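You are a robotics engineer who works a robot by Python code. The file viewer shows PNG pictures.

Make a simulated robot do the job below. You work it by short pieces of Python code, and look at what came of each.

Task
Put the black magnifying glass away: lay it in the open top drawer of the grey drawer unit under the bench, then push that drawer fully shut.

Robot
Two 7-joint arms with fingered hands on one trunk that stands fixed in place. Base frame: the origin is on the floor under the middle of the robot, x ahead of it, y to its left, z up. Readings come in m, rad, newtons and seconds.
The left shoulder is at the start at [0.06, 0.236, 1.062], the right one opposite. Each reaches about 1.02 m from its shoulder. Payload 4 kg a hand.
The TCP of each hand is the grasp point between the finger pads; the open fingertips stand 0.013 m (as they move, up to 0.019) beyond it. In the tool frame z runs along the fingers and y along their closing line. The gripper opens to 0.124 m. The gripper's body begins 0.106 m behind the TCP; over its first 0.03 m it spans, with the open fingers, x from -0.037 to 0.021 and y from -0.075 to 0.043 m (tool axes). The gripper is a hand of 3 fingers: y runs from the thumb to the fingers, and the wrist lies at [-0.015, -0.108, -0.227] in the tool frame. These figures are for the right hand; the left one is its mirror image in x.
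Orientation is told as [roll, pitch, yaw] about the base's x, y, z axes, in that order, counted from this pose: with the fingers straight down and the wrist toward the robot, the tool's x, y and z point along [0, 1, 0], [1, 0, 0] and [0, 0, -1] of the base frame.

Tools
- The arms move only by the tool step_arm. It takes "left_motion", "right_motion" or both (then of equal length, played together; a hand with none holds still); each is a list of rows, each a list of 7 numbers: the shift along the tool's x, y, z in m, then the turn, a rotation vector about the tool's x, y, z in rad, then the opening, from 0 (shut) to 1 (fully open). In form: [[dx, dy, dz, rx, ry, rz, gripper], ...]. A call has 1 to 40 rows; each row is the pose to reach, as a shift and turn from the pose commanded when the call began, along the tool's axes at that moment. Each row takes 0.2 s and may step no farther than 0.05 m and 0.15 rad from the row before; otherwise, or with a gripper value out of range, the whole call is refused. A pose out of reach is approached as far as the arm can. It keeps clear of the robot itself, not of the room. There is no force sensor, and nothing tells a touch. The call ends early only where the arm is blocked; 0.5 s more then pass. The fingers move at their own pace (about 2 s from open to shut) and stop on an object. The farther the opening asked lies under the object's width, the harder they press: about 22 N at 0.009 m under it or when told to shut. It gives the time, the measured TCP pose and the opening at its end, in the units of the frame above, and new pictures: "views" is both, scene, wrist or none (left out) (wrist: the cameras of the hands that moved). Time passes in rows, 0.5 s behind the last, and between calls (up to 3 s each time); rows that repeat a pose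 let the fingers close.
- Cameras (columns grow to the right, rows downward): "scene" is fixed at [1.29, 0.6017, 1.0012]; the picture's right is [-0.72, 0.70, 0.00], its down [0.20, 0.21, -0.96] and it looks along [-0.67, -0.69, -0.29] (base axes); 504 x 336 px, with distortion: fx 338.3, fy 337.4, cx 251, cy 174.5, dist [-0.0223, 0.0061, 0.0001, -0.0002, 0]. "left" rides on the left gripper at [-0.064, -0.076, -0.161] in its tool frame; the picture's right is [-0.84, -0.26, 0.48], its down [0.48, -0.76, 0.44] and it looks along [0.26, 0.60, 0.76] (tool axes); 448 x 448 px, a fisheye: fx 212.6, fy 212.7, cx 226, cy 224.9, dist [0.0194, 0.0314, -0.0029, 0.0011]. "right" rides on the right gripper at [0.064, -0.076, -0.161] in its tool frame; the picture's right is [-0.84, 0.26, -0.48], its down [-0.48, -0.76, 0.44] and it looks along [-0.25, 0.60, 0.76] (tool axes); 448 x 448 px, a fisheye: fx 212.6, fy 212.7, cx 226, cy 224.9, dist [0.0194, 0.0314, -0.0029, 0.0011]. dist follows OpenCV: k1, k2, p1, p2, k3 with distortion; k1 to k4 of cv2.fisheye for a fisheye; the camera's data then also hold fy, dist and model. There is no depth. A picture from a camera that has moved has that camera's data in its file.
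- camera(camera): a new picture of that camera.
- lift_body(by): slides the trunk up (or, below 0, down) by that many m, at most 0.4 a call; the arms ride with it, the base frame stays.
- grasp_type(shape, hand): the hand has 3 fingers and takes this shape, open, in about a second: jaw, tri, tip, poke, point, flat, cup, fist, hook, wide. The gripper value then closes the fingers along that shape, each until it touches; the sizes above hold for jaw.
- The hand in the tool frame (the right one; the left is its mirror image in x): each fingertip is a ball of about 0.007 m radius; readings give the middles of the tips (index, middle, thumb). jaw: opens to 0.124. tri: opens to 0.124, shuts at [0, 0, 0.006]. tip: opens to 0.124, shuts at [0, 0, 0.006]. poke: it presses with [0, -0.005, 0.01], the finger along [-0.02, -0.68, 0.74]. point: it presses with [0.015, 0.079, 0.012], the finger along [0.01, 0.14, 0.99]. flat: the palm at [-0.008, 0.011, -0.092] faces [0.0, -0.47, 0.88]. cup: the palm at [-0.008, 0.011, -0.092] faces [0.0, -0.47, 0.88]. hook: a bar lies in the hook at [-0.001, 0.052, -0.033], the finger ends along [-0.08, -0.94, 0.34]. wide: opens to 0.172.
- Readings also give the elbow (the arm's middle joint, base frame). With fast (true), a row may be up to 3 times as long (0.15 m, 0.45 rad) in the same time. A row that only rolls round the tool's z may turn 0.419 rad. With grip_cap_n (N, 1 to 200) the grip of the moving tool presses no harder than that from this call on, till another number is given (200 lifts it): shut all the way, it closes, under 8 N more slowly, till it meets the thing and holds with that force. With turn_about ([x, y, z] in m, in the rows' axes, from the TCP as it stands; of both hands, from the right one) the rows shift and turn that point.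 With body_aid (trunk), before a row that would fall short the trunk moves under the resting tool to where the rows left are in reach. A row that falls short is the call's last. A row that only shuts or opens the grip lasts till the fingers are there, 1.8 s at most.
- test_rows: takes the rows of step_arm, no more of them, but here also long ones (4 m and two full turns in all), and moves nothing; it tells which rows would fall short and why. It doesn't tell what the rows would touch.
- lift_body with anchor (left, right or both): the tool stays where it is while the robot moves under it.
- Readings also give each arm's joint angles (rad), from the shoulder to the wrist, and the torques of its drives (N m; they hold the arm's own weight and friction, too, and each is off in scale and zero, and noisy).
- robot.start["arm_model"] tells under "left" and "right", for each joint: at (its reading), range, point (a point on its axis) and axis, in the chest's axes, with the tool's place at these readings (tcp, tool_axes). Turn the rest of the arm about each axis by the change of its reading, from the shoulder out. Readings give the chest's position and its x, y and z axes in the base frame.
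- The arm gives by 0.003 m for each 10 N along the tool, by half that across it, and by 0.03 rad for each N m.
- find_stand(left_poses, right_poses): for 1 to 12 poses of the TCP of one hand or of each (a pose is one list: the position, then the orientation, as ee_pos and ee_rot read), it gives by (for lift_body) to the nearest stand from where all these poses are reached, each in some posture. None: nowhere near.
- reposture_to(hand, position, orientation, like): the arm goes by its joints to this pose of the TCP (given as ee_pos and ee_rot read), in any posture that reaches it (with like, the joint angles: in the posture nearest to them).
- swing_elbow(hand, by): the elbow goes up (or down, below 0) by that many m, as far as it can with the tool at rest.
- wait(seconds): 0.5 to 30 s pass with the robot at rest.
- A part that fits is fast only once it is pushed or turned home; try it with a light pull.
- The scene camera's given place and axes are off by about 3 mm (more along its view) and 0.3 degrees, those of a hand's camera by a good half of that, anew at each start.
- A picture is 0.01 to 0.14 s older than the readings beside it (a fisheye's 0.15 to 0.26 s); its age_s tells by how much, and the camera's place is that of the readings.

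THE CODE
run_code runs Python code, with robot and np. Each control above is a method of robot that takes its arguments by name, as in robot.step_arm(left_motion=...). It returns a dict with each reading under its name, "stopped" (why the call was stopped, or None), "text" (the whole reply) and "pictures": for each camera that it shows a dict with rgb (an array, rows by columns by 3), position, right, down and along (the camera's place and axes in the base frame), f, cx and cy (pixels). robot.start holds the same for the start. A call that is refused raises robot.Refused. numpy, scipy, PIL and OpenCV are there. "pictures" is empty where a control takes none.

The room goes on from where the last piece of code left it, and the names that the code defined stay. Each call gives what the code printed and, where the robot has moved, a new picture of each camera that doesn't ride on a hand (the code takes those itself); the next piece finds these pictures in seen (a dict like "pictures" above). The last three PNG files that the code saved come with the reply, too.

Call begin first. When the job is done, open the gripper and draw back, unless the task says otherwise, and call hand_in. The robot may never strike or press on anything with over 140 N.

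Request:
begin()

```text
The code runs in /workdir/runs/start0.
t: 0.0
left_ee_pos: [0.7009, 0.2465, 0.9797]
left_ee_rot: [0.0, 0.0, 0.002]
left_width: 0.1235
left_shape: jaw
left_fingertips: [[-0.008, 0.0694, 0.0045], [0.0095, 0.0693, 0.0045], [-0.0003, -0.0695, 0.0024]]
left_joint angles: [-0.51, 0.531, -0.613, 1.759, -0.084, 0.276, 0.021]
left_joint torques: [-6.32, -11.83, 0.63, -11.93, 0.06, -1.13, 0.14]
left_elbow: [0.2685, 0.2586, 1.4021]
right_ee_pos: [0.5868, -0.2959, 0.955]
right_ee_rot: [0.001, 0.002, -0.001]
right_width: 0.1238
right_shape: jaw
right_fingertips: [[0.008, 0.0682, 0.0044], [-0.0084, 0.0695, 0.0054], [0.0004, -0.0688, 0.0023]]
right_joint angles: [-0.641, 0.321, -0.815, 2.135, -0.044, 0.093, -0.141]
right_joint torques: [-5.33, -8.57, 1.79, -7.19, 0.02, -0.78, 0.09]
right_elbow: [0.1997, -0.2979, 1.4315]
trunk travel left (down, up): [-0.425, 0.165]
chest position: [0.0018, -0.0012, 1.0612]
chest axes: [[1.0, 0.0002, -0.002], [-0.0002, 1.0, 0.0001], [0.002, -0.0001, 1.0]]
at 0 s; pictures: scene
```

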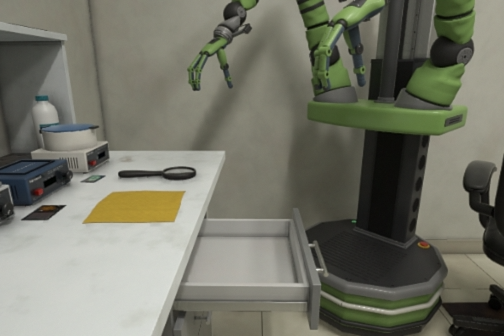

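```python
from PIL import Image
import json
print(robot.start.keys())
print(robot.start['arm_model'])
def save(p,name,s=2):
    im=Image.fromarray(p['rgb']); im=im.resize((im.width*s,im.height*s),Image.LANCZOS); im.save(name)
P={}
for c in ['scene','left','right']:
    r=robot.camera(camera=c)
    P[c]=r['pictures'][c]
    print({k:v for k,v in P[c].items() if k!='rgb'})
    save(P[c],c+'.png',3 if c=='scene' else 2)
```

```text
dict_keys(['stopped', 'text', 't', 'left_ee_pos', 'left_ee_rot', 'left_width', 'left_shape', 'left_fingertips', 'left_joint angles', 'left_joint torques', 'left_elbow', 'right_ee_pos', 'right_ee_rot', 'right_width', 'right_shape', 'right_fingertips', 'right_joint angles', 'right_joint torques', 'right_elbow', 'trunk travel left (down, up)', 'chest position', 'chest axes', 'pictures', 'arm_model'])
{'left': {'at': [-0.50981, 0.53058, -0.61313, 1.75982, -0.08395, 0.27629, 0.02094], 'range': [[-2.25147, 2.25147], [-1.46608, 2.05949], [-2.56563, 2.56563], [0.03491, 2.56563], [-2.86234, 2.86234], [-2.00713, 2.00713], [-3.00197, 3.00197]], 'point': [[0.0582, 0.1767, -0.1613], [0.0579, 0.2357, 0.0004], [0.1103, 0.2433, 0.1072], [0.268, 0.2614, 0.3392], [0.3865, 0.2632, 0.299], [0.5883, 0.2618, 0.147], [0.6306, 0.2618, 0.0912]], 'axis': [[-0.0019, 0.343, 0.9393], [0.4886, 0.8199, -0.2984], [-0.44, -0.0639, -0.8958], [-0.0339, 0.9979, -0.0545], [-0.7987, 0.0057, 0.6017], [0.0166, 0.9998, 0.0126], [-0.6043, 0.0, 0.7968]], 'slides': [False, False, False, False, False, False, False], 'tcp': [0.6966, 0.2467, -0.0794], 'tool_axes': [[-0.0002, 1.0, -0.0001], [1.0, 0.0002, 0.0031], [0.0031, -0.0001, -1.0]]}, 'right': {'at': [-0.64036, 0.32114, -0.81507, 2.13524, -0.04363, 0.09233, -0.14137], 'range': [[-2.25147, 2.25147], [-1.46608, 2.05949], [-2.56563, 2.56563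], [0.03491, 2.56563], [-2.86234, 2.86234], [-2.00713, 2.00713], [-3.00197, 3.00197]], 'point': [[0.0582, -0.1765, -0.1612], [0.0579, -0.2355, 0.0004], [0.0878, -0.2531, 0.1145], [0.1953, -0.2986, 0.3702], [0.3039, -0.3073, 0.3086], [0.4742, -0.3105, 0.1221], [0.5165, -0.3105, 0.0663]], 'axis': [[0.0019, 0.3428, -0.9394], [-0.598, 0.7533, 0.2737], [0.2512, -0.1481, 0.9566], [0.1437, 0.983, 0.1145], [0.6744, -0.0126, -0.7383], [0.112, 0.99, 0.0853], [0.6043, 0.0003, -0.7968]], 'slides': [False, False, False, False, False, False, False], 'tcp': [0.5825, -0.2953, -0.1043], 'tool_axes': [[-0.0004, 1.0, 0.0001], [1.0, 0.0004, 0.0031], [0.0031, 0.0001, -1.0]]}}
{'position': array([1.29  , 0.6017, 1.0012]), 'right': array([-0.7161,  0.698 ,  0.    ]), 'down': array([ 0.2022,  0.2075, -0.9571]), 'along': array([-0.6681, -0.6854, -0.2897]), 'f': 338.3, 'cx': 251.0, 'cy': 174.5, 'fy': 337.4, 'dist': array([-0.0223,  0.0061,  0.0001, -0.0002,  0.    ]), 'model': 'radial', 'age_s': 0.09}
{'position': array([0.6235, 0.1834, 1.1403]), 'right': array([-0.2567, -0.8375, -0.4824]), 'down': array([-0.7612,  0.4826, -0.433 ]), 'along': array([ 0.5955,  0.2561, -0.7615]), 'f': 212.6, 'cx': 226.0, 'cy': 224.9, 'fy': 212.7, 'dist': array([ 0.0194,  0.0314, -0.0029,  0.0011]), 'model': 'fisheye', 'age_s': 0.248}
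{'position': array([ 0.5106, -0.2324,  1.1158]), 'right': array([ 0.2574, -0.837 ,  0.4828]), 'down': array([-0.7597, -0.4841, -0.4341]), 'along': array([ 0.5971, -0.255 , -0.7605]), 'f': 212.6, 'cx': 226.0, 'cy': 224.9, 'fy': 212.7, 'dist': array([ 0.0194,  0.0314, -0.0029,  0.0011]), 'model': 'fisheye', 'age_s': 0.221}
at 0 s; pictures: scene.png, left.png, right.png
```

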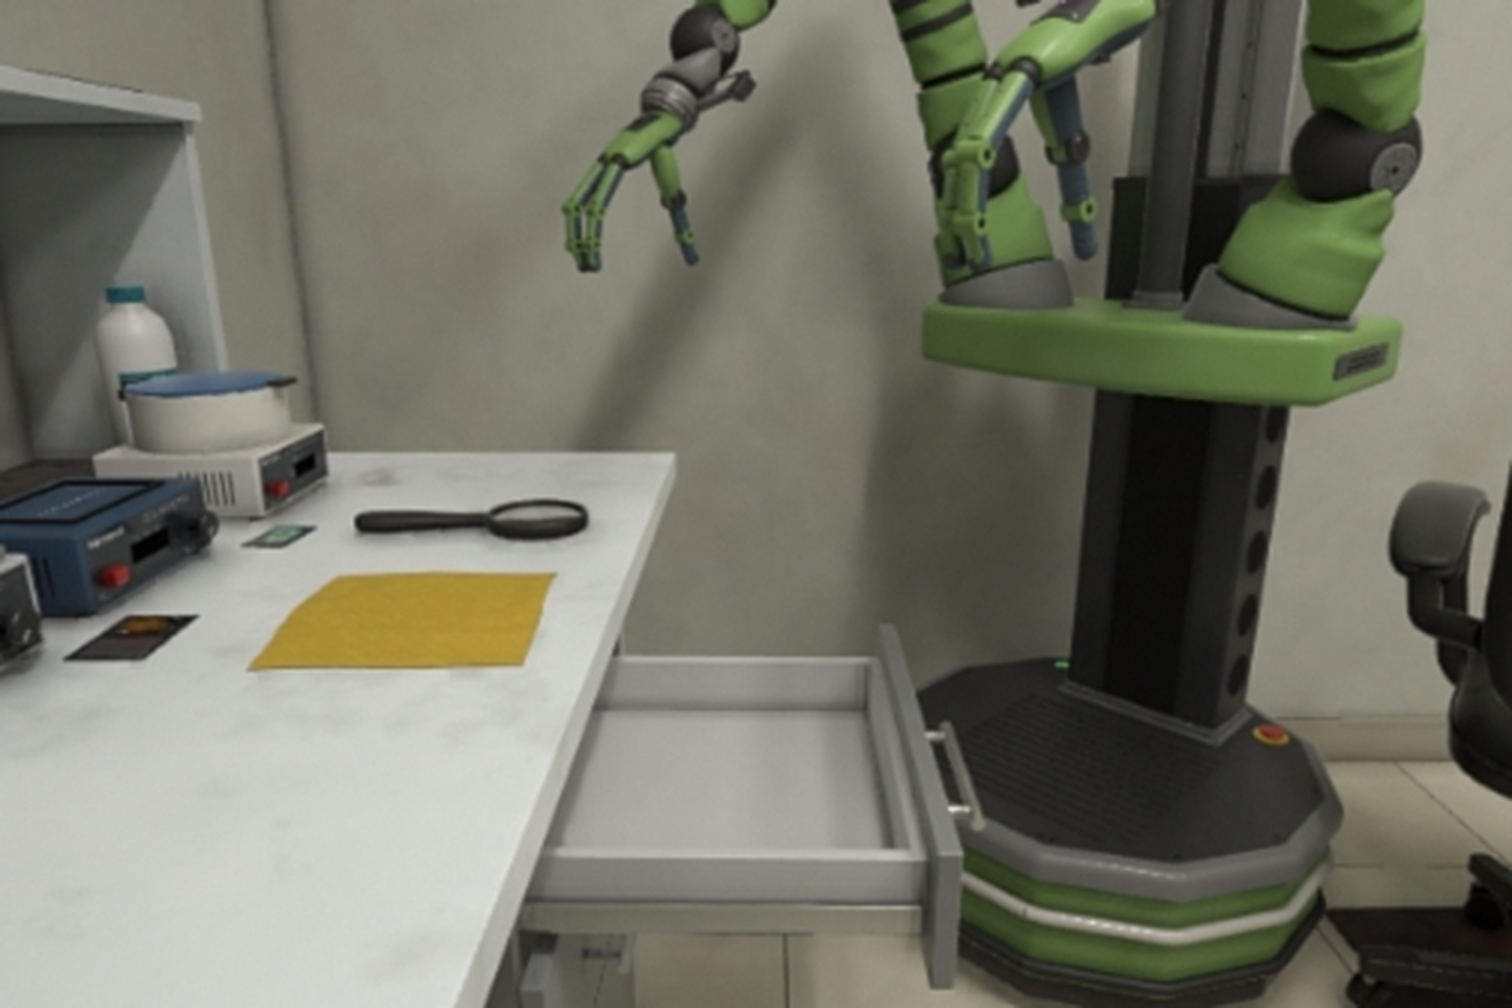

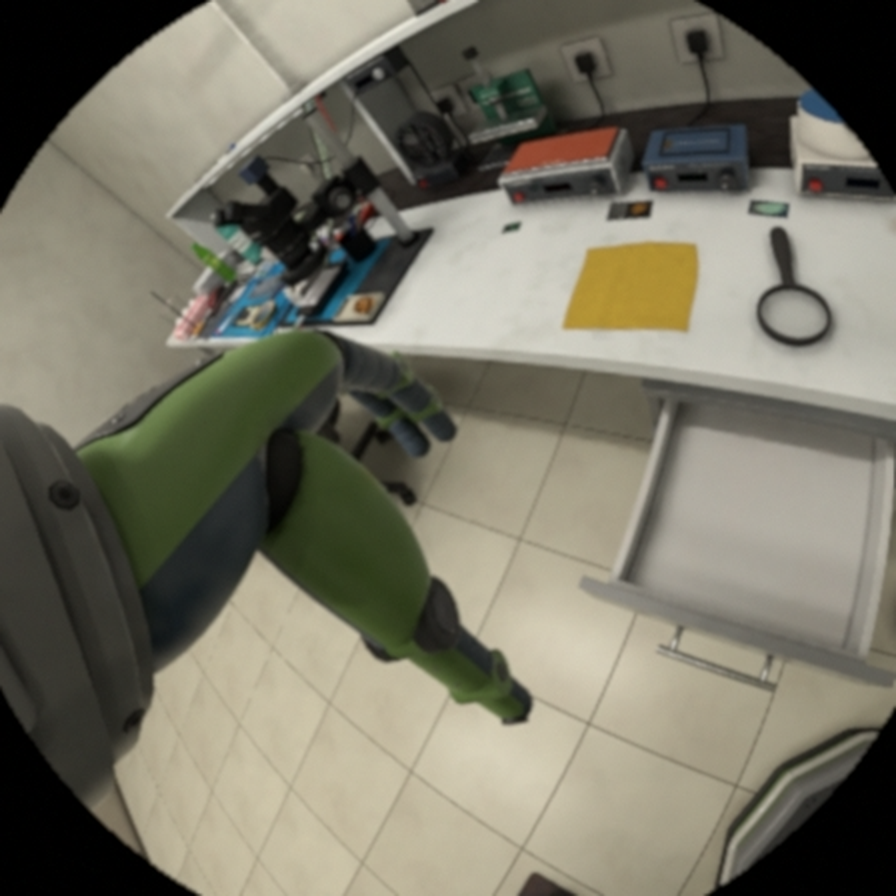

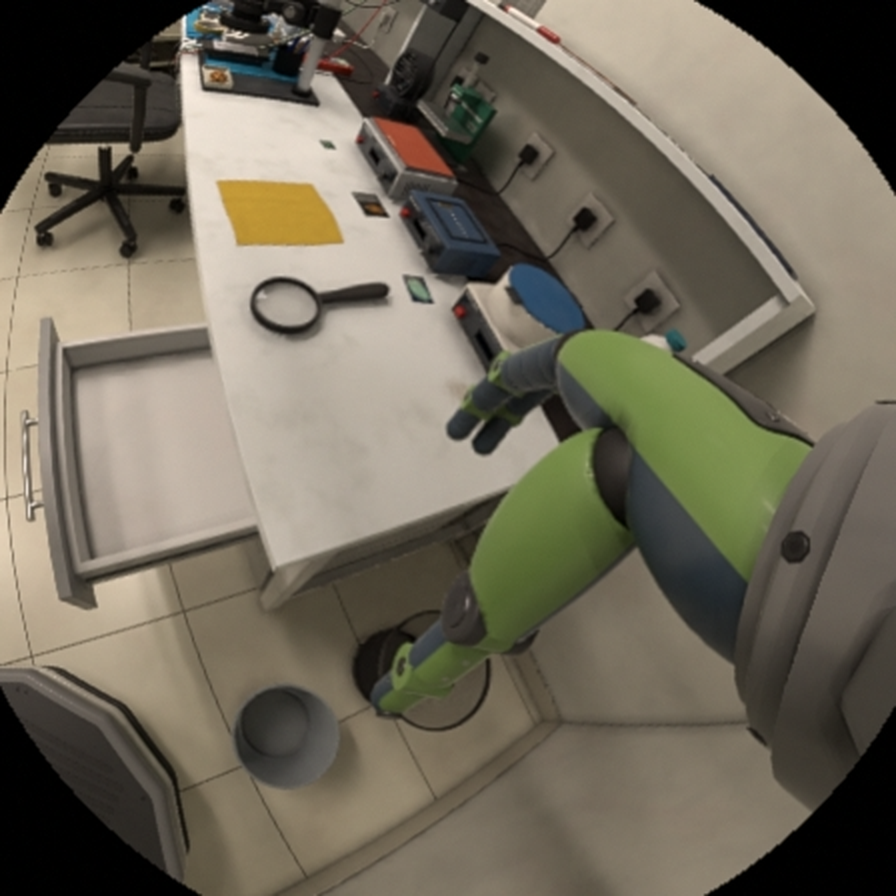

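```python
import cv2
from scipy.spatial.transform import Rotation as Rot
np.set_printoptions(precision=4,suppress=True)
def Kmat(p): return np.array([[p['f'],0,p['cx']],[0,p['fy'],p['cy']],[0,0,1.]])
def Rc(p): return np.array([p['right'],p['down'],p['along']]).T
def ray(p,u,v):
    pt=np.array([[[u,v]]],float)
    if p['model']=='fisheye': n=cv2.fisheye.undistortPoints(pt,Kmat(p),np.array(p['dist'],float))[0,0]
    else: n=cv2.undistortPoints(pt,Kmat(p),np.array(p['dist'],float))[0,0]
    d=Rc(p)@np.array([n[0],n[1],1]); return np.array(p['position']),d/np.linalg.norm(d)
def proj(p,X):
    X=np.atleast_2d(np.array(X,float)); c=(X-p['position'])@Rc(p)
    if p['model']=='fisheye':
        r=np.hypot(c[:,0],c[:,1]); th=np.arctan2(r,c[:,2]); k=p['dist']
        td=th*(1+k[0]*th**2+k[1]*th**4+k[2]*th**6+k[3]*th**8)
        return np.c_[p['f']*td*c[:,0]/r+p['cx'],p['fy']*td*c[:,1]/r+p['cy']]
    return cv2.projectPoints(c,np.zeros(3),np.zeros(3),Kmat(p),np.array(p['dist'],float))[0][:,0]
def tri(obs):
    A=np.zeros((3,3));b=np.zeros(3)
    rs=[ray(*o) for o in obs]
    for o,d in rs:
        M=np.eye(3)-np.outer(d,d);A+=M;b+=M@o
    X=np.linalg.solve(A,b)
    return X,[round(float(np.linalg.norm(np.cross(X-o,d))),4) for o,d in rs]
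def onz(p,u,v,z):
    o,d=ray(p,u,v);return o+d*(z-o[2])/d[2]
def S(u,v):return (P['scene'],(u+.5)/3-.5,(v+.5)/3-.5)
def L(u,v):return (P['left'],(u+.5)/2-.5,(v+.5)/2-.5)
def R(u,v):return (P['right'],(u+.5)/2-.5,(v+.5)/2-.5)
pts={'lens':[S(538,516),L(794,314),R(286,305)],
'hend':[S(358,522),L(778,230),R(388,290)],
'neck':[S(488,520),L(789,284),R(321,298)],
'cloth1':[S(556,573),L(688,330),R(237,245)],
'cloth2':[S(524,665),L(564,328),R(218,181)],
'cloth3':[S(249,669),L(587,248),R(314,183)],
'benchcorner':[S(675,454),R(276,568)],
'front_near_top':[S(950,853),L(582,582),R(46,319)],
'front_far_top':[S(886,625),R(68,598)],
'handle_near':[S(980,826),L(659,649),R(25,412)],
'handle_far':[S(945,724),L(775,686),R(31,520)],
'floor_far_front':[S(864,710),R(93,558)],
'rim_near_front':[S(922,853),L(615,578),R(62,345)],
'rim_far_front':[S(877,658),R(80,572)],
}
for k,v in pts.items(): print(k,*tri(v))
```

```text
lens [ 0.8513 -0.1058  0.7601] [0.0026, 0.0031, 0.0014]
hend [ 0.9674 -0.1937  0.761 ] [0.0018, 0.0025, 0.0009]
neck [ 0.8865 -0.1317  0.7608] [0.002, 0.0017, 0.003]
cloth1 [0.9077 0.0038 0.7527] [0.0012, 0.0014, 0.0011]
cloth2 [1.0092 0.1205 0.7511] [0.0012, 0.0019, 0.0024]
cloth3 [1.1276 0.018  0.752 ] [0.0013, 0.0028, 0.0026]
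benchcorner [ 0.5928 -0.2394  0.7529] [0.0011, 0.0011]
front_near_top [0.765  0.2584 0.573 ] [0.0018, 0.0024, 0.0038]
front_far_top [ 0.4752 -0.0352  0.575 ] [0.005, 0.005]
handle_near [0.6448 0.2056 0.5154] [0.0029, 0.0028, 0.0052]
handle_far [0.5288 0.0866 0.5205] [0.0036, 0.0013, 0.0045]
floor_far_front [ 0.5343 -0.0123  0.5027] [0.0036, 0.0036]
rim_near_front [0.7536 0.2203 0.5488] [0.0068, 0.001, 0.0059]
rim_far_front [ 0.5074 -0.022   0.5502] [0.0061, 0.0061]
at 0 s; pictures: none, as the robot has not moved
```

```python
from PIL import ImageDraw
def ortho(p,c,half,z,n=700,ang=0,grid=0.05):
    # image up = +x (rotated by ang), image left = +y
    a=np.array([np.cos(ang),np.sin(ang)]);b=np.array([-np.sin(ang),np.cos(ang)])
    t=(np.arange(n)+.5)/n*2*half-half
    U,V=np.meshgrid(t,t)
    XY=np.array(c)[None,None,:2]-V[...,None]*a-U[...,None]*b
    X=np.dstack([XY,np.full((n,n),z)]).reshape(-1,3)
    uv=proj(p,X).reshape(n,n,2).astype(np.float32)
    im=cv2.remap(p['rgb'],uv[...,0],uv[...,1],cv2.INTER_CUBIC)
    im=Image.fromarray(im);d=ImageDraw.Draw(im,'RGBA')
    if grid:
        k=int(half/grid+1e-6)
        for i in range(-k,k+1):
            q=n/2+i*grid/half*n/2
            col=(255,0,0,140) if i==0 else (0,100,255,70)
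            d.line([(q,0),(q,n)],fill=col);d.line([(0,q),(n,q)],fill=col)
            d.text((q+2,2),'%.2f'%(-i*grid),fill=(255,0,0,255));d.text((2,q+2),'%.2f'%(-i*grid),fill=(255,0,0,255))
    return im
def hcat(ims,name):
    W=sum(i.width for i in ims);H=max(i.height for i in ims)
    o=Image.new('RGB',(W,H));x=0
    for i in ims:o.paste(i,(x,0));x+=i.width
    o.save(name)
hcat([ortho(P[c],[0.89,-0.135],0.16,0.762,550,grid=0.02) for c in P],'a.png')
hcat([ortho(P[c],[0.70,0.03],0.35,0.55,600,ang=-np.pi/4) for c in P],'b.png')
hcat([ortho(P[c],[0.80,-0.05],0.4,0.752,600,ang=-np.pi/4) for c in P],'c.png')
```

```text
at 0 s; pictures: a.png, b.png, c.png
```

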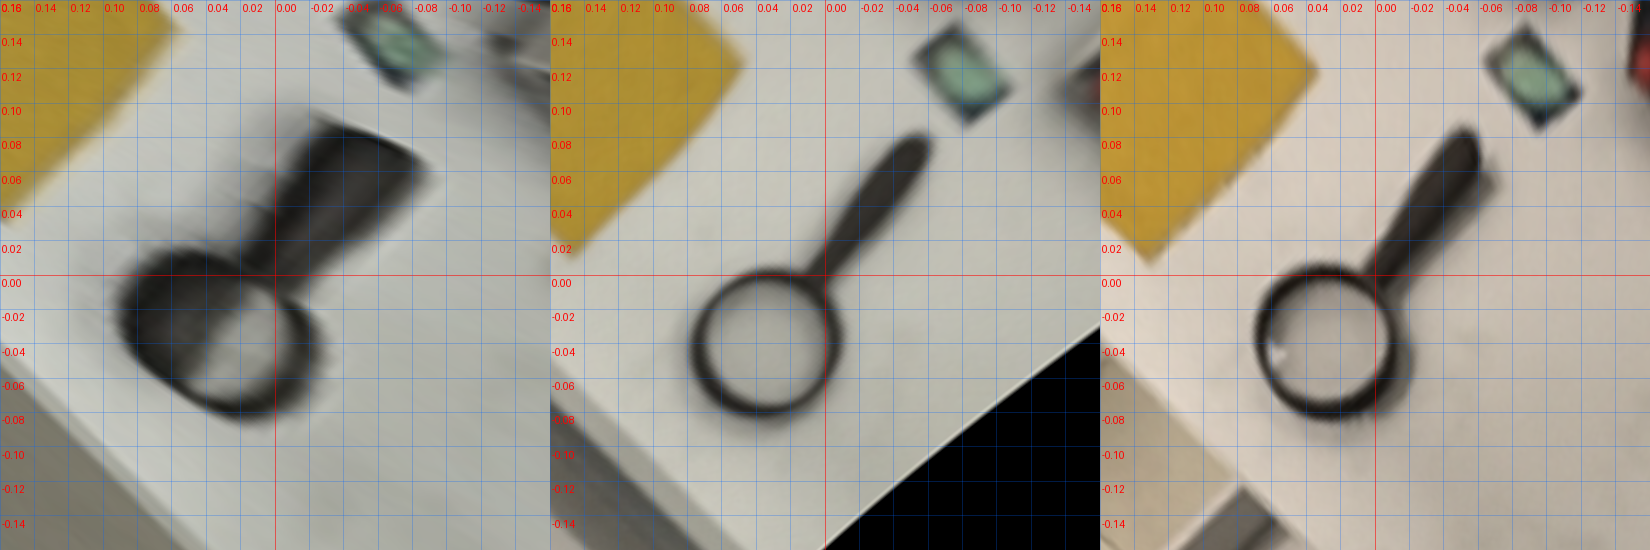

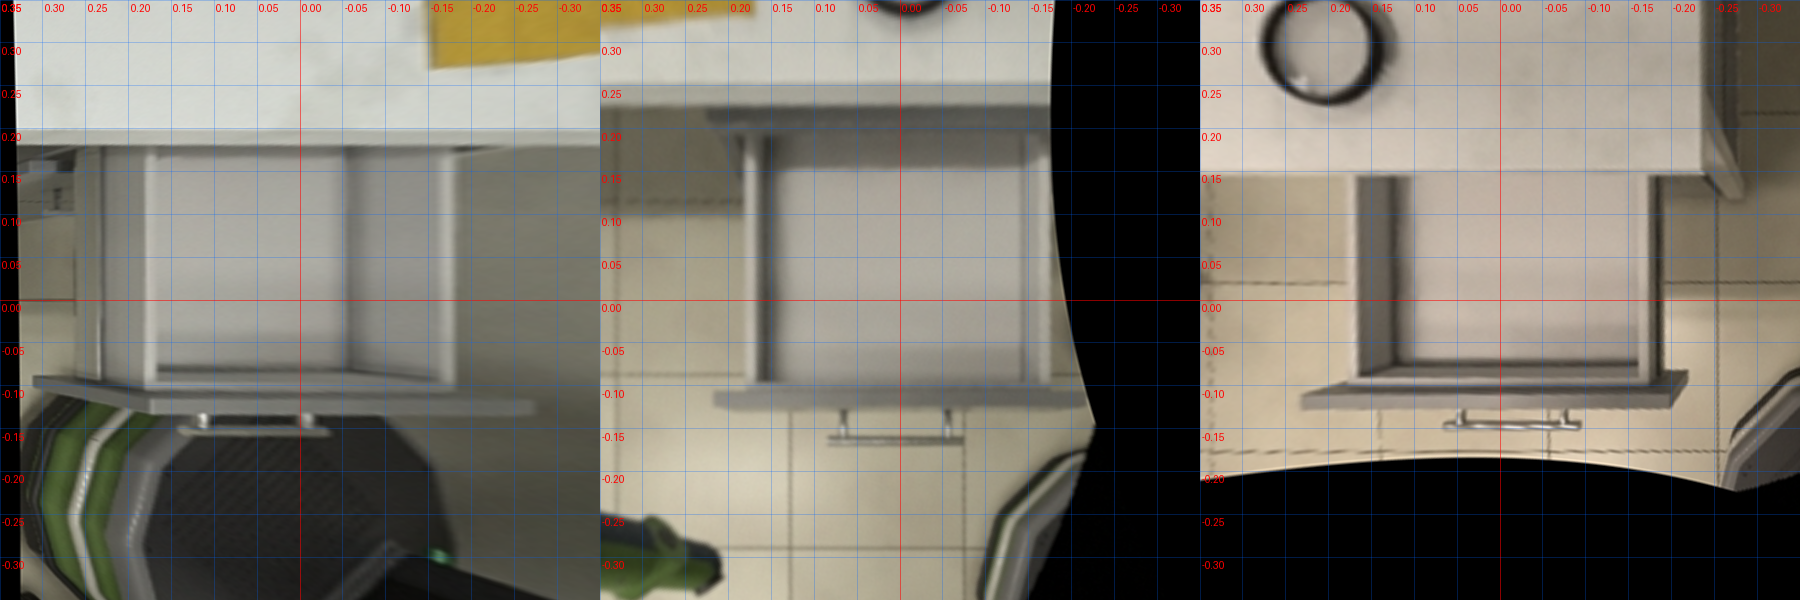

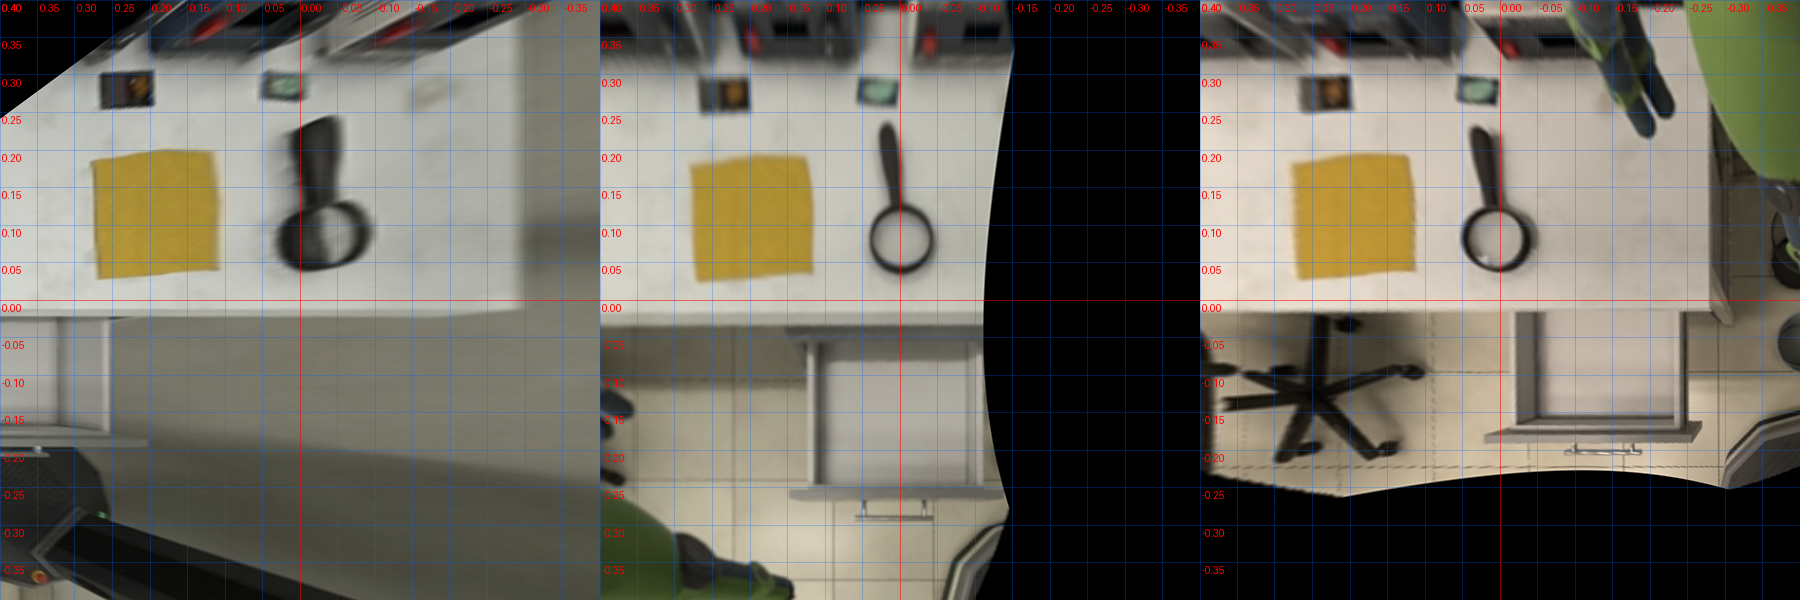

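```python
R0=np.array([[0,1,0],[1,0,0],[0,0,-1.]]).T
def Rof(rpy): return Rot.from_euler('xyz',rpy).as_matrix()@R0
def rpyof(Rm): return Rot.from_matrix(Rm@R0.T).as_euler('xyz')
A_=np.array([1,-1,0])/2**.5; B_=np.array([1,1,0])/2**.5; Z_=np.array([0,0,1.])
def ab(a,b,z): return a*A_+b*B_+z*Z_
def toab(X): return np.array([X@A_,X@B_,X[2]])
st=dict(robot.start); G={'left':1.0,'right':1.0}
def upd(r):
    global st
    for k,v in r.items():
        if k!='pictures': st[k]=v
    return r
def pose(h): return np.array(st[h+'_ee_pos']),Rof(st[h+'_ee_rot'])
def rows_for(h,wps,step=0.03,rstep=0.1,g=None):
    p0,R_0=pose(h); rows=[]; pp,Rp=p0,R_0
    g=G[h] if g is None else g
    for p,Rm in wps:
        p=np.array(p,float); Rm=Rp if Rm is None else Rm
        rv=Rot.from_matrix(Rp.T@Rm).as_rotvec()
        n=max(1,int(np.ceil(max(np.linalg.norm(p-pp)/step,np.linalg.norm(rv)/rstep))))
        for i in range(1,n+1):
            q=pp+(p-pp)*i/n; Rq=Rp@Rot.from_rotvec(rv*i/n).as_matrix()
            rows.append([float(x) for x in list(R_0.T@(q-p0))+list(Rot.from_matrix(R_0.T@Rq).as_rotvec())+[g]])
        pp,Rp=p,Rm
    return rows
def show(h):
    print(h,'pos',np.array(st[h+'_ee_pos']),'ab',toab(np.array(st[h+'_ee_pos'])),'rot',np.degrees(st[h+'_ee_rot']).round(1),'w',st[h+'_width'],'stopped',st['stopped'])
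    print('  q',st[h+'_joint angles'],'tau',st[h+'_joint torques'],'elbow',st[h+'_elbow'],'tips',st[h+'_fingertips'],'chest',st['chest position'])
def move(h,wps,step=0.03,rstep=0.1,g=None,**kw):
    rows=rows_for(h,wps,step,rstep,g)
    if g is not None:G[h]=g
    r=upd(robot.step_arm(**{h+'_motion':rows},**kw)); show(h); return r
def test(h,wps,step=0.045,rstep=0.14):
    print(robot.test_rows(**{h+'_motion':rows_for(h,wps,step,rstep)})['text'])
def cam(c):
    return robot.camera(camera=c)['pictures'][c]
yaw=np.radians(54)
gp=np.array([0.908,-0.145,0.768])
Rg=Rof([0,0,yaw])
test('right',[(gp+[0,0,0.12],Rg),(gp,Rg)])
print(robot.find_stand(right_poses=[list(gp)+[0,0,yaw],list(gp+[0,0,.1])+[0,0,yaw]])['text'])
for y in [-45,-30,0]:
    print(y,robot.find_stand(right_poses=[list(ab(0.48,0.51,0.515))+[0,0,np.radians(y)],list(ab(0.48,0.51,0.85))+[0,0,np.radians(y)]])['text'])
```

```text
right hand would fall short: row 9, 10, 11, 12 (row 9: the arm is stretched; short by 0.02 m and 0.052 rad; no clear posture reaches the last pose from here; it does with the tool turned by [0.087, -0.524, 0.0] rad about the base axes; with body_aid the robot looks for a place from which the rows are in reach)
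right fingertips at the last pose, as now bent (base frame): [[0.941, -0.084, 0.764], [0.954, -0.094, 0.764], [0.866, -0.2, 0.767]]
by: None
-45 by: -0.1
-30 by: -0.1
0 by: -0.1
at 0 s; pictures: scene
```

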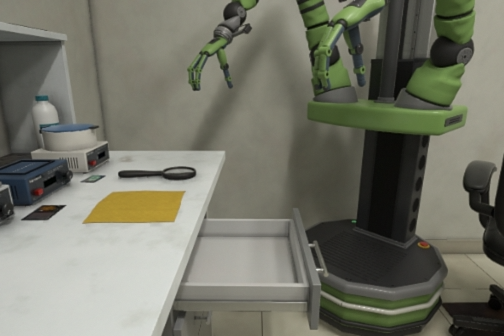

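```python
def Rtilt(yawdeg,ty,tx=0):
    return Rof([0,0,np.radians(yawdeg)])@Rot.from_euler('yx',[ty,tx],degrees=True).as_matrix()
def PL(p,Rm): return [float(x) for x in list(p)+list(rpyof(Rm))]
for ty in [-10,-15,-20,-25,-30]:
    Rm=Rtilt(54,ty)
    print(ty,'z axis',Rm[:,2],'wrist',gp+Rm@[-0.015,-0.108,-0.227],robot.find_stand(right_poses=[PL(gp,Rm),PL(gp+[0,0,.08],Rm)])['text'])
    test('right',[(gp+[0,0,0.12],Rm),(gp,Rm)])
```

```text
-10 z axis [ 0.1405 -0.1021 -0.9848] wrist [ 0.8246 -0.2179  0.9942] by: None
every row is in reach
right fingertips at the last pose, as now bent (base frame): [[0.942, -0.084, 0.763], [0.955, -0.094, 0.766], [0.866, -0.2, 0.767]]
-15 z axis [ 0.2094 -0.1521 -0.9659] wrist [ 0.8087 -0.2064  0.9911] by: None
every row is in reach
right fingertips at the last pose, as now bent (base frame): [[0.942, -0.085, 0.762], [0.955, -0.094, 0.767], [0.867, -0.2, 0.767]]
-20 z axis [ 0.2767 -0.201  -0.9397] wrist [ 0.7931 -0.195   0.9864] by: None
every row is in reach
right fingertips at the last pose, as now bent (base frame): [[0.942, -0.085, 0.762], [0.955, -0.094, 0.768], [0.867, -0.2, 0.767]]
-25 z axis [ 0.3419 -0.2484 -0.9063] wrist [ 0.7779 -0.184   0.9801] by: 0.0
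every row is in reach
right fingertips at the last pose, as now bent (base frame): [[0.943, -0.085, 0.761], [0.955, -0.094, 0.769], [0.867, -0.201, 0.767]]
-30 z axis [ 0.4045 -0.2939 -0.866 ] wrist [ 0.7632 -0.1733  0.9721] by: 0.0
every row is in reach
right fingertips at the last pose, as now bent (base frame): [[0.944, -0.086, 0.761], [0.956, -0.094, 0.769], [0.867, -0.201, 0.767]]
at 0 s; pictures: scene
```

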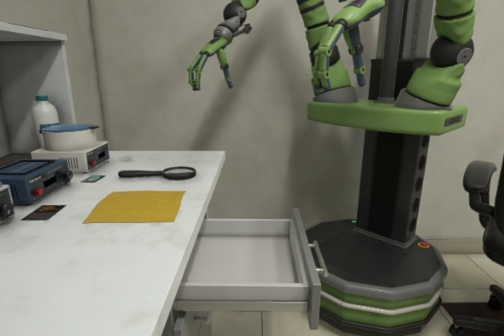

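```python
Rg=Rtilt(54,-12)
r=move('right',[(gp+[0,0,0.12],Rg)],views='wrist')
p1=cam('right'); save(p1,'r.png')
ortho(p1,[0.89,-0.135],0.16,0.762,800,grid=0.02).save('a.png')
```

```text
right pos [ 0.9073 -0.1432  0.8885] ab [0.7428 0.5403 0.8885] rot [-12.1   0.   54.1] w 0.1239 stopped None
  q [0.012, 1.218, 0.223, 0.628, -0.164, 0.787, -1.012] tau [-10.39, -27.63, 4.06, -7.45, 0.34, -0.67, 0.14] elbow [0.4452, -0.2672, 1.1613] tips [[0.008, 0.0682, 0.0044], [-0.0084, 0.0695, 0.0054], [0.0004, -0.0688, 0.0023]] chest [0.0022, 0.0003, 1.0621]
at 4 s; pictures: scene, r.png, a.png
```

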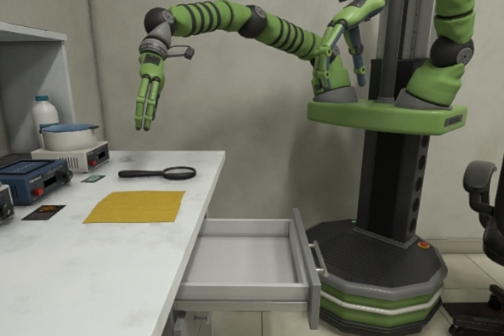

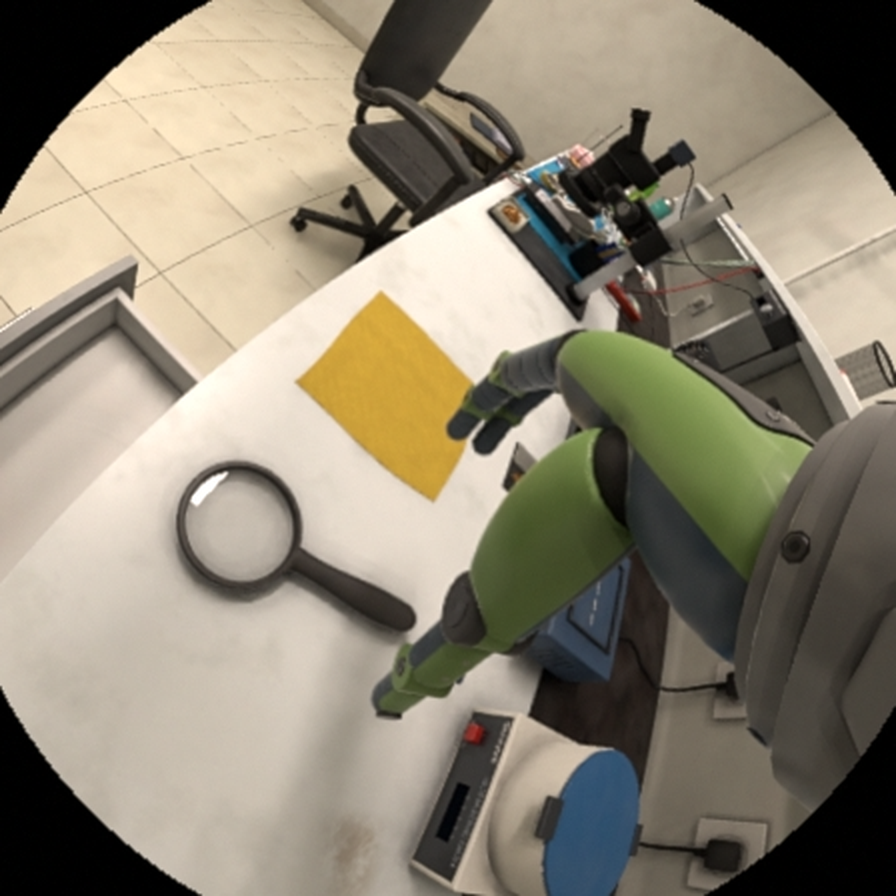

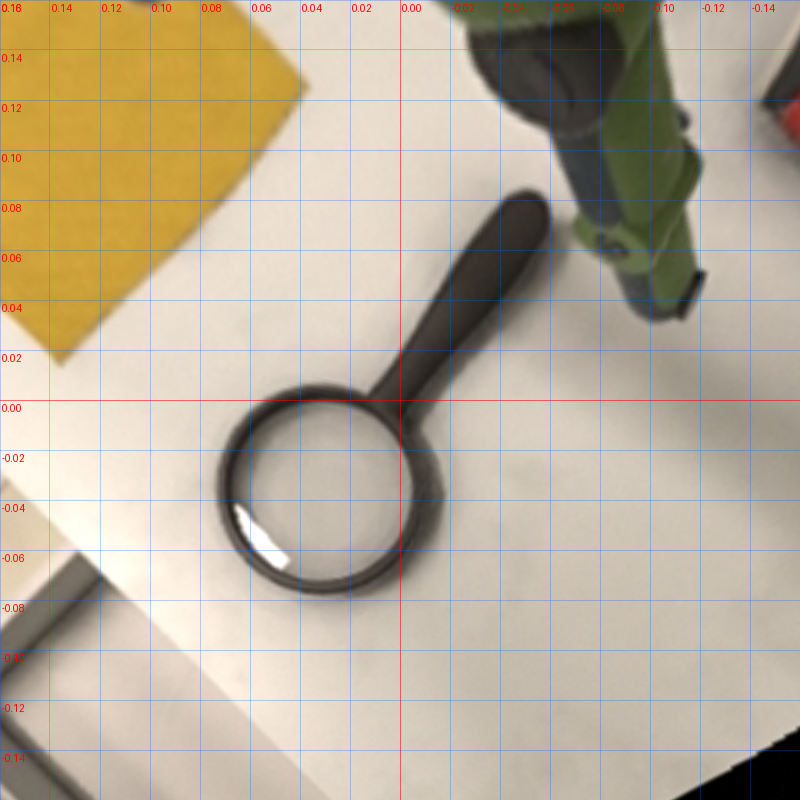

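```python
def Q(p,u,v,s=2):return (p,(u+.5)/s-.5,(v+.5)/s-.5)
for k,o in {'cloth1':Q(p1,297,382),'cloth2':Q(p1,381,291),'lens':Q(p1,238,525),'hend':Q(p1,412,622),'neck':Q(p1,295,560),'front_near_top':Q(p1,133,257),'rim_near_front':Q(p1,117,291)}.items():
    print(k,*tri(pts[k]+[o]),*tri([pts[k][0],o]))
def grip(h,g,n=1,**kw):
    G[h]=g
    r=upd(robot.step_arm(**{h+'_motion':[[0,0,0,0,0,0,g]]*n},**kw)); print(g,st[h+'_width'],st[h+'_fingertips'],st['stopped']); return r
for g in [0.6,0.45,0.3,0.15,0.1,0.4]: grip('right',g)
```

```text
cloth1 [0.9083 0.0043 0.753 ] [0.0011, 0.0011, 0.0018, 0.0015] [0.9089 0.0048 0.7545] [0.0002, 0.0002]
cloth2 [1.0094 0.1212 0.7519] [0.0008, 0.0018, 0.003, 0.0021] [1.0099 0.1231 0.753 ] [0.0003, 0.0003]
lens [ 0.8516 -0.1052  0.7603] [0.0026, 0.0029, 0.0021, 0.0012] [ 0.852  -0.1049  0.7629] [0.0006, 0.0006]
hend [ 0.968  -0.1923  0.7615] [0.0018, 0.0026, 0.0022, 0.0027] [ 0.9689 -0.1902  0.7637] [0.0005, 0.0005]
neck [ 0.8868 -0.1312  0.7609] [0.002, 0.0014, 0.0032, 0.001] [ 0.8864 -0.1299  0.7615] [0.0011, 0.0011]
front_near_top [0.7657 0.2591 0.574 ] [0.0015, 0.0024, 0.0043, 0.0027] [0.7667 0.2606 0.5763] [0.0003, 0.0003]
rim_near_front [0.7538 0.221  0.55  ] [0.0062, 0.0017, 0.0067, 0.0025] [0.7524 0.2254 0.5508] [0.0021, 0.0021]
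0.6 0.0737 [[0.0072, 0.0438, 0.0052], [-0.0089, 0.0439, 0.0053], [-0.0006, -0.0445, 0.0048]] None
0.45 0.0566 [[0.0078, 0.0349, 0.0051], [-0.0089, 0.0349, 0.0051], [-0.0004, -0.0351, 0.0072]] None
0.3 0.0379 [[0.0078, 0.0266, 0.0054], [-0.0096, 0.0256, 0.0043], [0.0, -0.0255, 0.0084]] None
0.15 0.0191 [[0.0087, 0.0164, 0.0049], [-0.0096, 0.0172, 0.0054], [-0.0005, -0.0164, 0.0077]] None
0.1 0.013 [[0.0073, 0.0127, 0.0055], [-0.0099, 0.0134, 0.0054], [-0.0008, -0.0139, 0.0084]] None
0.4 0.0481 [[0.0086, 0.0307, 0.0046], [-0.009, 0.0318, 0.0055], [0.0001, -0.0317, 0.0074]] None
at 13 s; pictures: scene
```

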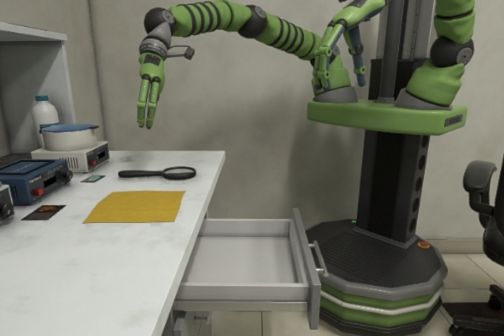

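```python
gp=np.array([0.9078,-0.1446,0.768])
r=move('right',[(gp+[0,0,0.025],Rg)],step=0.02)
def tipsW(h):
    p,Rm=pose(h);return p+np.array(st[h+'_fingertips'])@Rm.T
print(tipsW('right'))
def mark(p,X,s=3,box=None):
    im=Image.fromarray(p['rgb']).resize((p['rgb'].shape[1]*s,p['rgb'].shape[0]*s),Image.LANCZOS);d=ImageDraw.Draw(im)
    if len(X):
        for u,v in (proj(p,X)+.5)*s: d.ellipse([u-2,v-2,u+2,v+2],fill=(255,0,0))
    if box is not None: im=im.crop([int(x*s) for x in box])
    return im
def around(p,C,w,s,X=[]):
    u,v=proj(p,C)[0]; return mark(p,X,s,(u-w,v-w,u+w,v+w))
def look3(C,X=[],name='a.png',w=(45,45,90)):
    ps={c:cam(c) for c in ['scene','left','right']}
    hcat([around(ps[c],C,ww,int(round(270/ww)),X) for c,ww in zip(ps,w)],name); return ps
X=np.vstack([tipsW('right'),[0.852,-0.104,0.761],[0.9086,-0.1452,0.761],[0.97,-0.19,0.761]])
ps2=look3(gp,X)
hcat([ortho(ps2[c],[0.89,-0.135],0.12,0.761,720,grid=0.02) for c in ['left','right']],'b.png')
```

```text
right pos [ 0.9069 -0.1471  0.7942] ab [0.7453 0.5373 0.7942] rot [-12.1   0.   54.1] w 0.0481 stopped None
  q [0.063, 1.333, 0.237, 0.63, -0.161, 0.675, -1.077] tau [-10.39, -27.4, 4.7, -7.55, 0.34, -0.62, 0.05] elbow [0.4548, -0.2689, 1.11] tips [[0.0086, 0.0307, 0.0046], [-0.009, 0.0318, 0.0055], [0.0001, -0.0317, 0.0074]] chest [0.0022, 0.0003, 1.0621]
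[[ 0.9188 -0.1179  0.7879]
 [ 0.9336 -0.1272  0.7907]
 [ 0.8895 -0.1736  0.7869]]
at 14 s; pictures: scene, a.png, b.png
```

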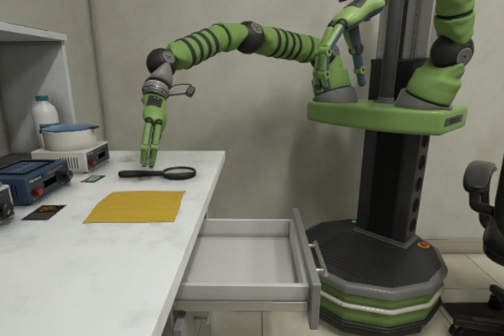

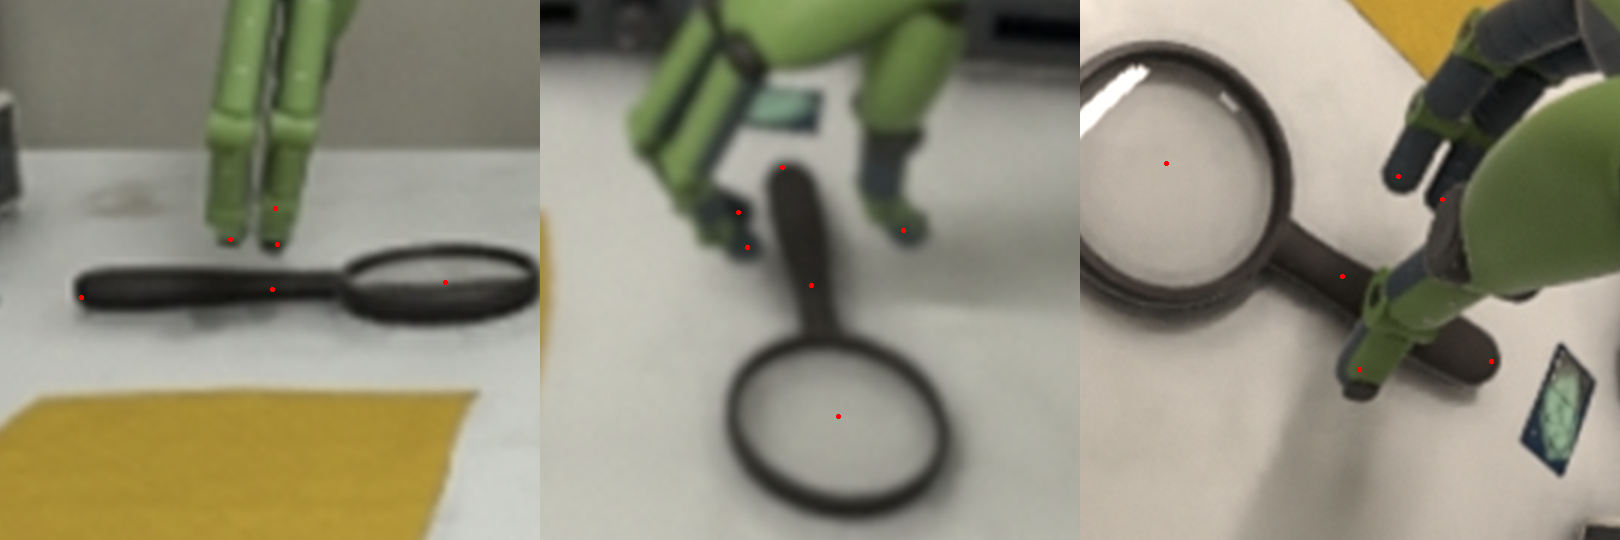

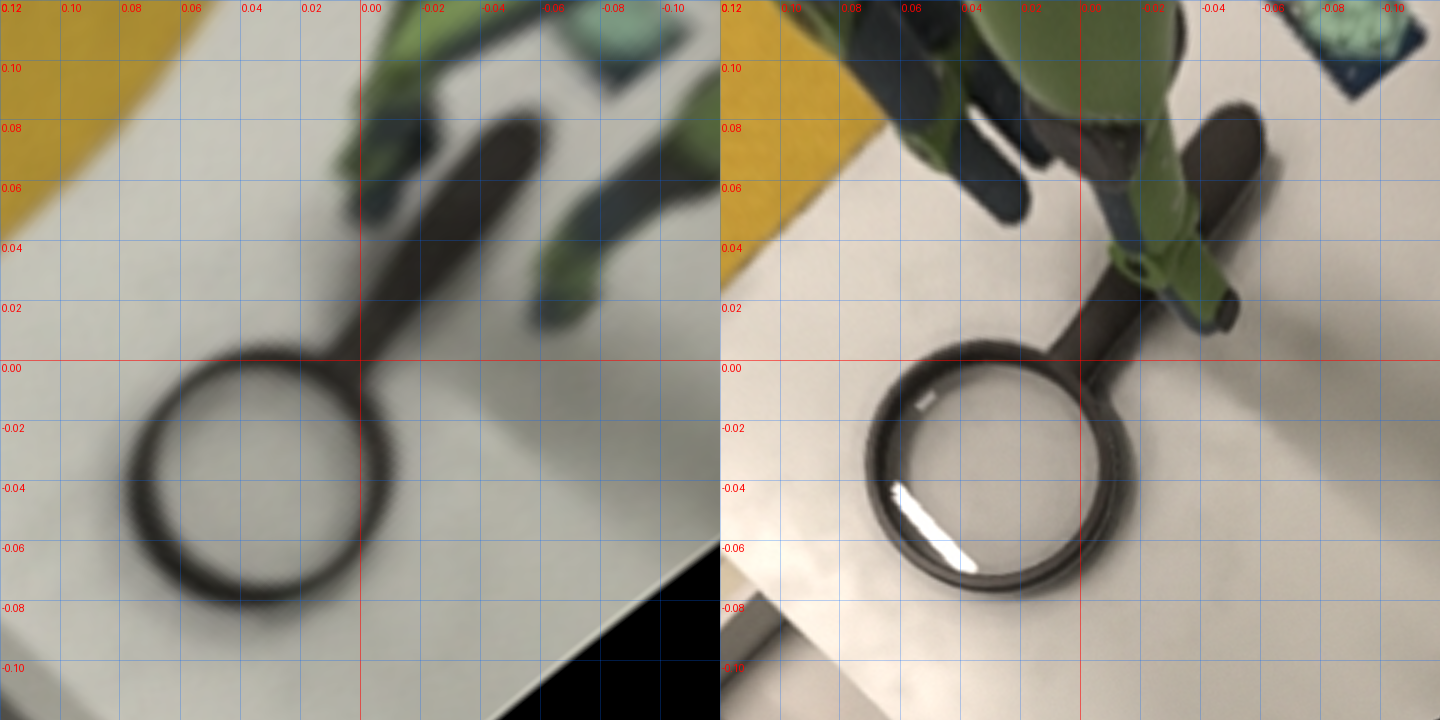

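```python
gp=np.array([0.9072,-0.1462,0.7675])
r=move('right',[(gp,Rg)],step=0.007)
print(tipsW('right'))
ps3=look3(gp,tipsW('right'),w=(30,30,70))
```

```text
right pos [ 0.906  -0.1453  0.7658] ab [0.7434 0.5379 0.7658] rot [-12.1   0.   54.1] w 0.0481 stopped None
  q [0.073, 1.382, 0.243, 0.604, -0.159, 0.656, -1.096] tau [-10.8, -27.41, 4.32, -7.42, 0.31, -0.62, 0.08] elbow [0.4546, -0.2684, 1.0895] tips [[0.0086, 0.0307, 0.0046], [-0.009, 0.0318, 0.0055], [0.0001, -0.0317, 0.0074]] chest [0.0023, 0.0003, 1.0621]
[[ 0.9179 -0.1161  0.7595]
 [ 0.9327 -0.1254  0.7623]
 [ 0.8886 -0.1718  0.7585]]
at 16 s; pictures: scene, a.png
```

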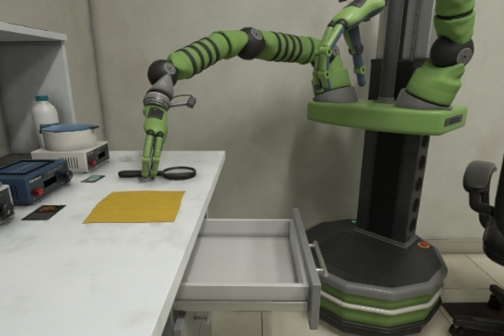

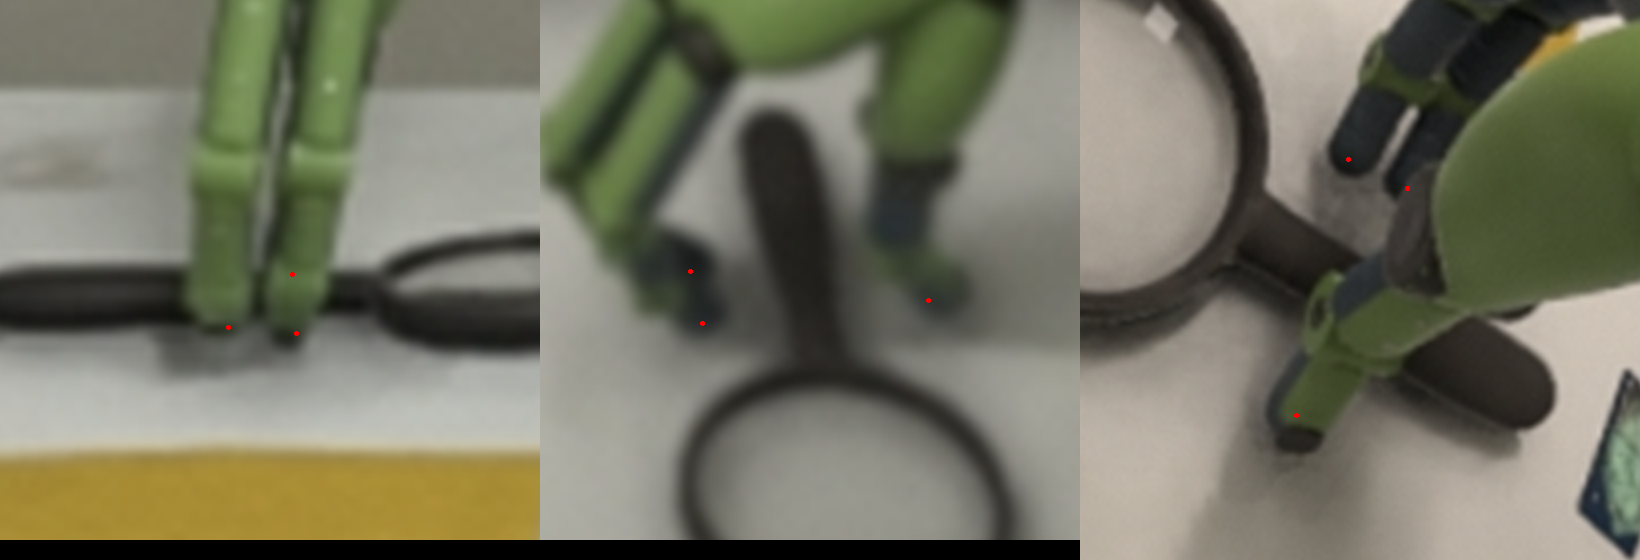

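```python
def nudge(h,d,n=1,g=None,**kw):
    p,Rm=pose(h); d=Rm.T@np.array(d,float)
    if g is not None:G[h]=g
    rows=[[float(x) for x in d*(i+1)/n]+[0,0,0,G[h]] for i in range(n)]
    r=upd(robot.step_arm(**{h+'_motion':rows},**kw)); show(h); return r
nudge('right',[0,0,-0.002])
print(tipsW('right'))
ps3=look3(gp,tipsW('right'),w=(30,30,70))
```

```text
right pos [ 0.9071 -0.1442  0.7643] ab [0.7434 0.5395 0.7643] rot [-12.1   0.   54.1] w 0.0485 stopped None
  q [0.073, 1.386, 0.244, 0.599, -0.159, 0.656, -1.098] tau [-10.15, -26.77, 4.35, -6.98, 0.33, -0.6, 0.06] elbow [0.4562, -0.2651, 1.0876] tips [[0.0086, 0.0307, 0.0046], [-0.009, 0.0318, 0.0055], [0.0001, -0.0317, 0.0074]] chest [0.0022, 0.0003, 1.0621]
[[ 0.919  -0.115   0.758 ]
 [ 0.9338 -0.1243  0.7608]
 [ 0.8897 -0.1707  0.757 ]]
at 16 s; pictures: scene, a.png
```

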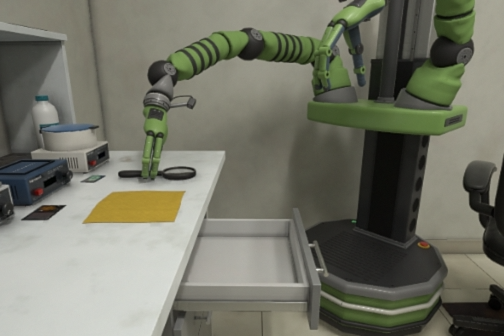

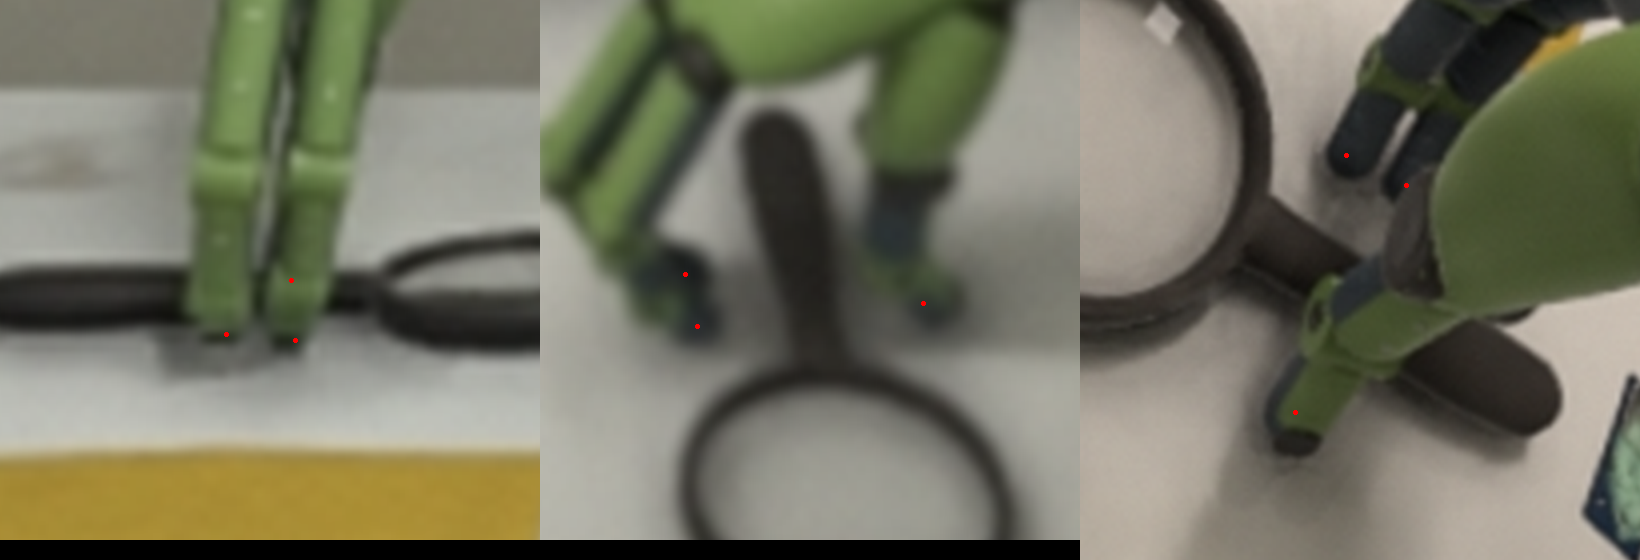

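```python
grip('right',0.22); grip('right',0.0); upd(robot.wait(seconds=0.6)); show('right')
ps4=look3(gp,[],w=(45,45,110))
```

```text
0.22 0.0245 [[0.0077, 0.0187, 0.0045], [-0.0088, 0.0197, 0.0052], [0.0007, -0.0177, 0.008]] None
0.0 0.0166 [[0.0083, 0.0135, 0.0041], [-0.0091, 0.0162, 0.0042], [-0.0001, -0.0129, 0.0083]] None
right pos [ 0.907  -0.1443  0.7638] ab [0.7434 0.5393 0.7638] rot [-12.1   0.   54.1] w 0.0166 stopped None
  q [0.073, 1.386, 0.243, 0.6, -0.159, 0.654, -1.098] tau [-10.51, -27.11, 4.09, -7.02, 0.25, -0.53, 0.1] elbow [0.4562, -0.2651, 1.0876] tips [[0.0067, 0.0145, 0.0041], [-0.008, 0.0161, 0.0039], [-0.0007, -0.0142, 0.008]] chest [0.0022, 0.0003, 1.0621]
at 19 s; pictures: scene, a.png
```

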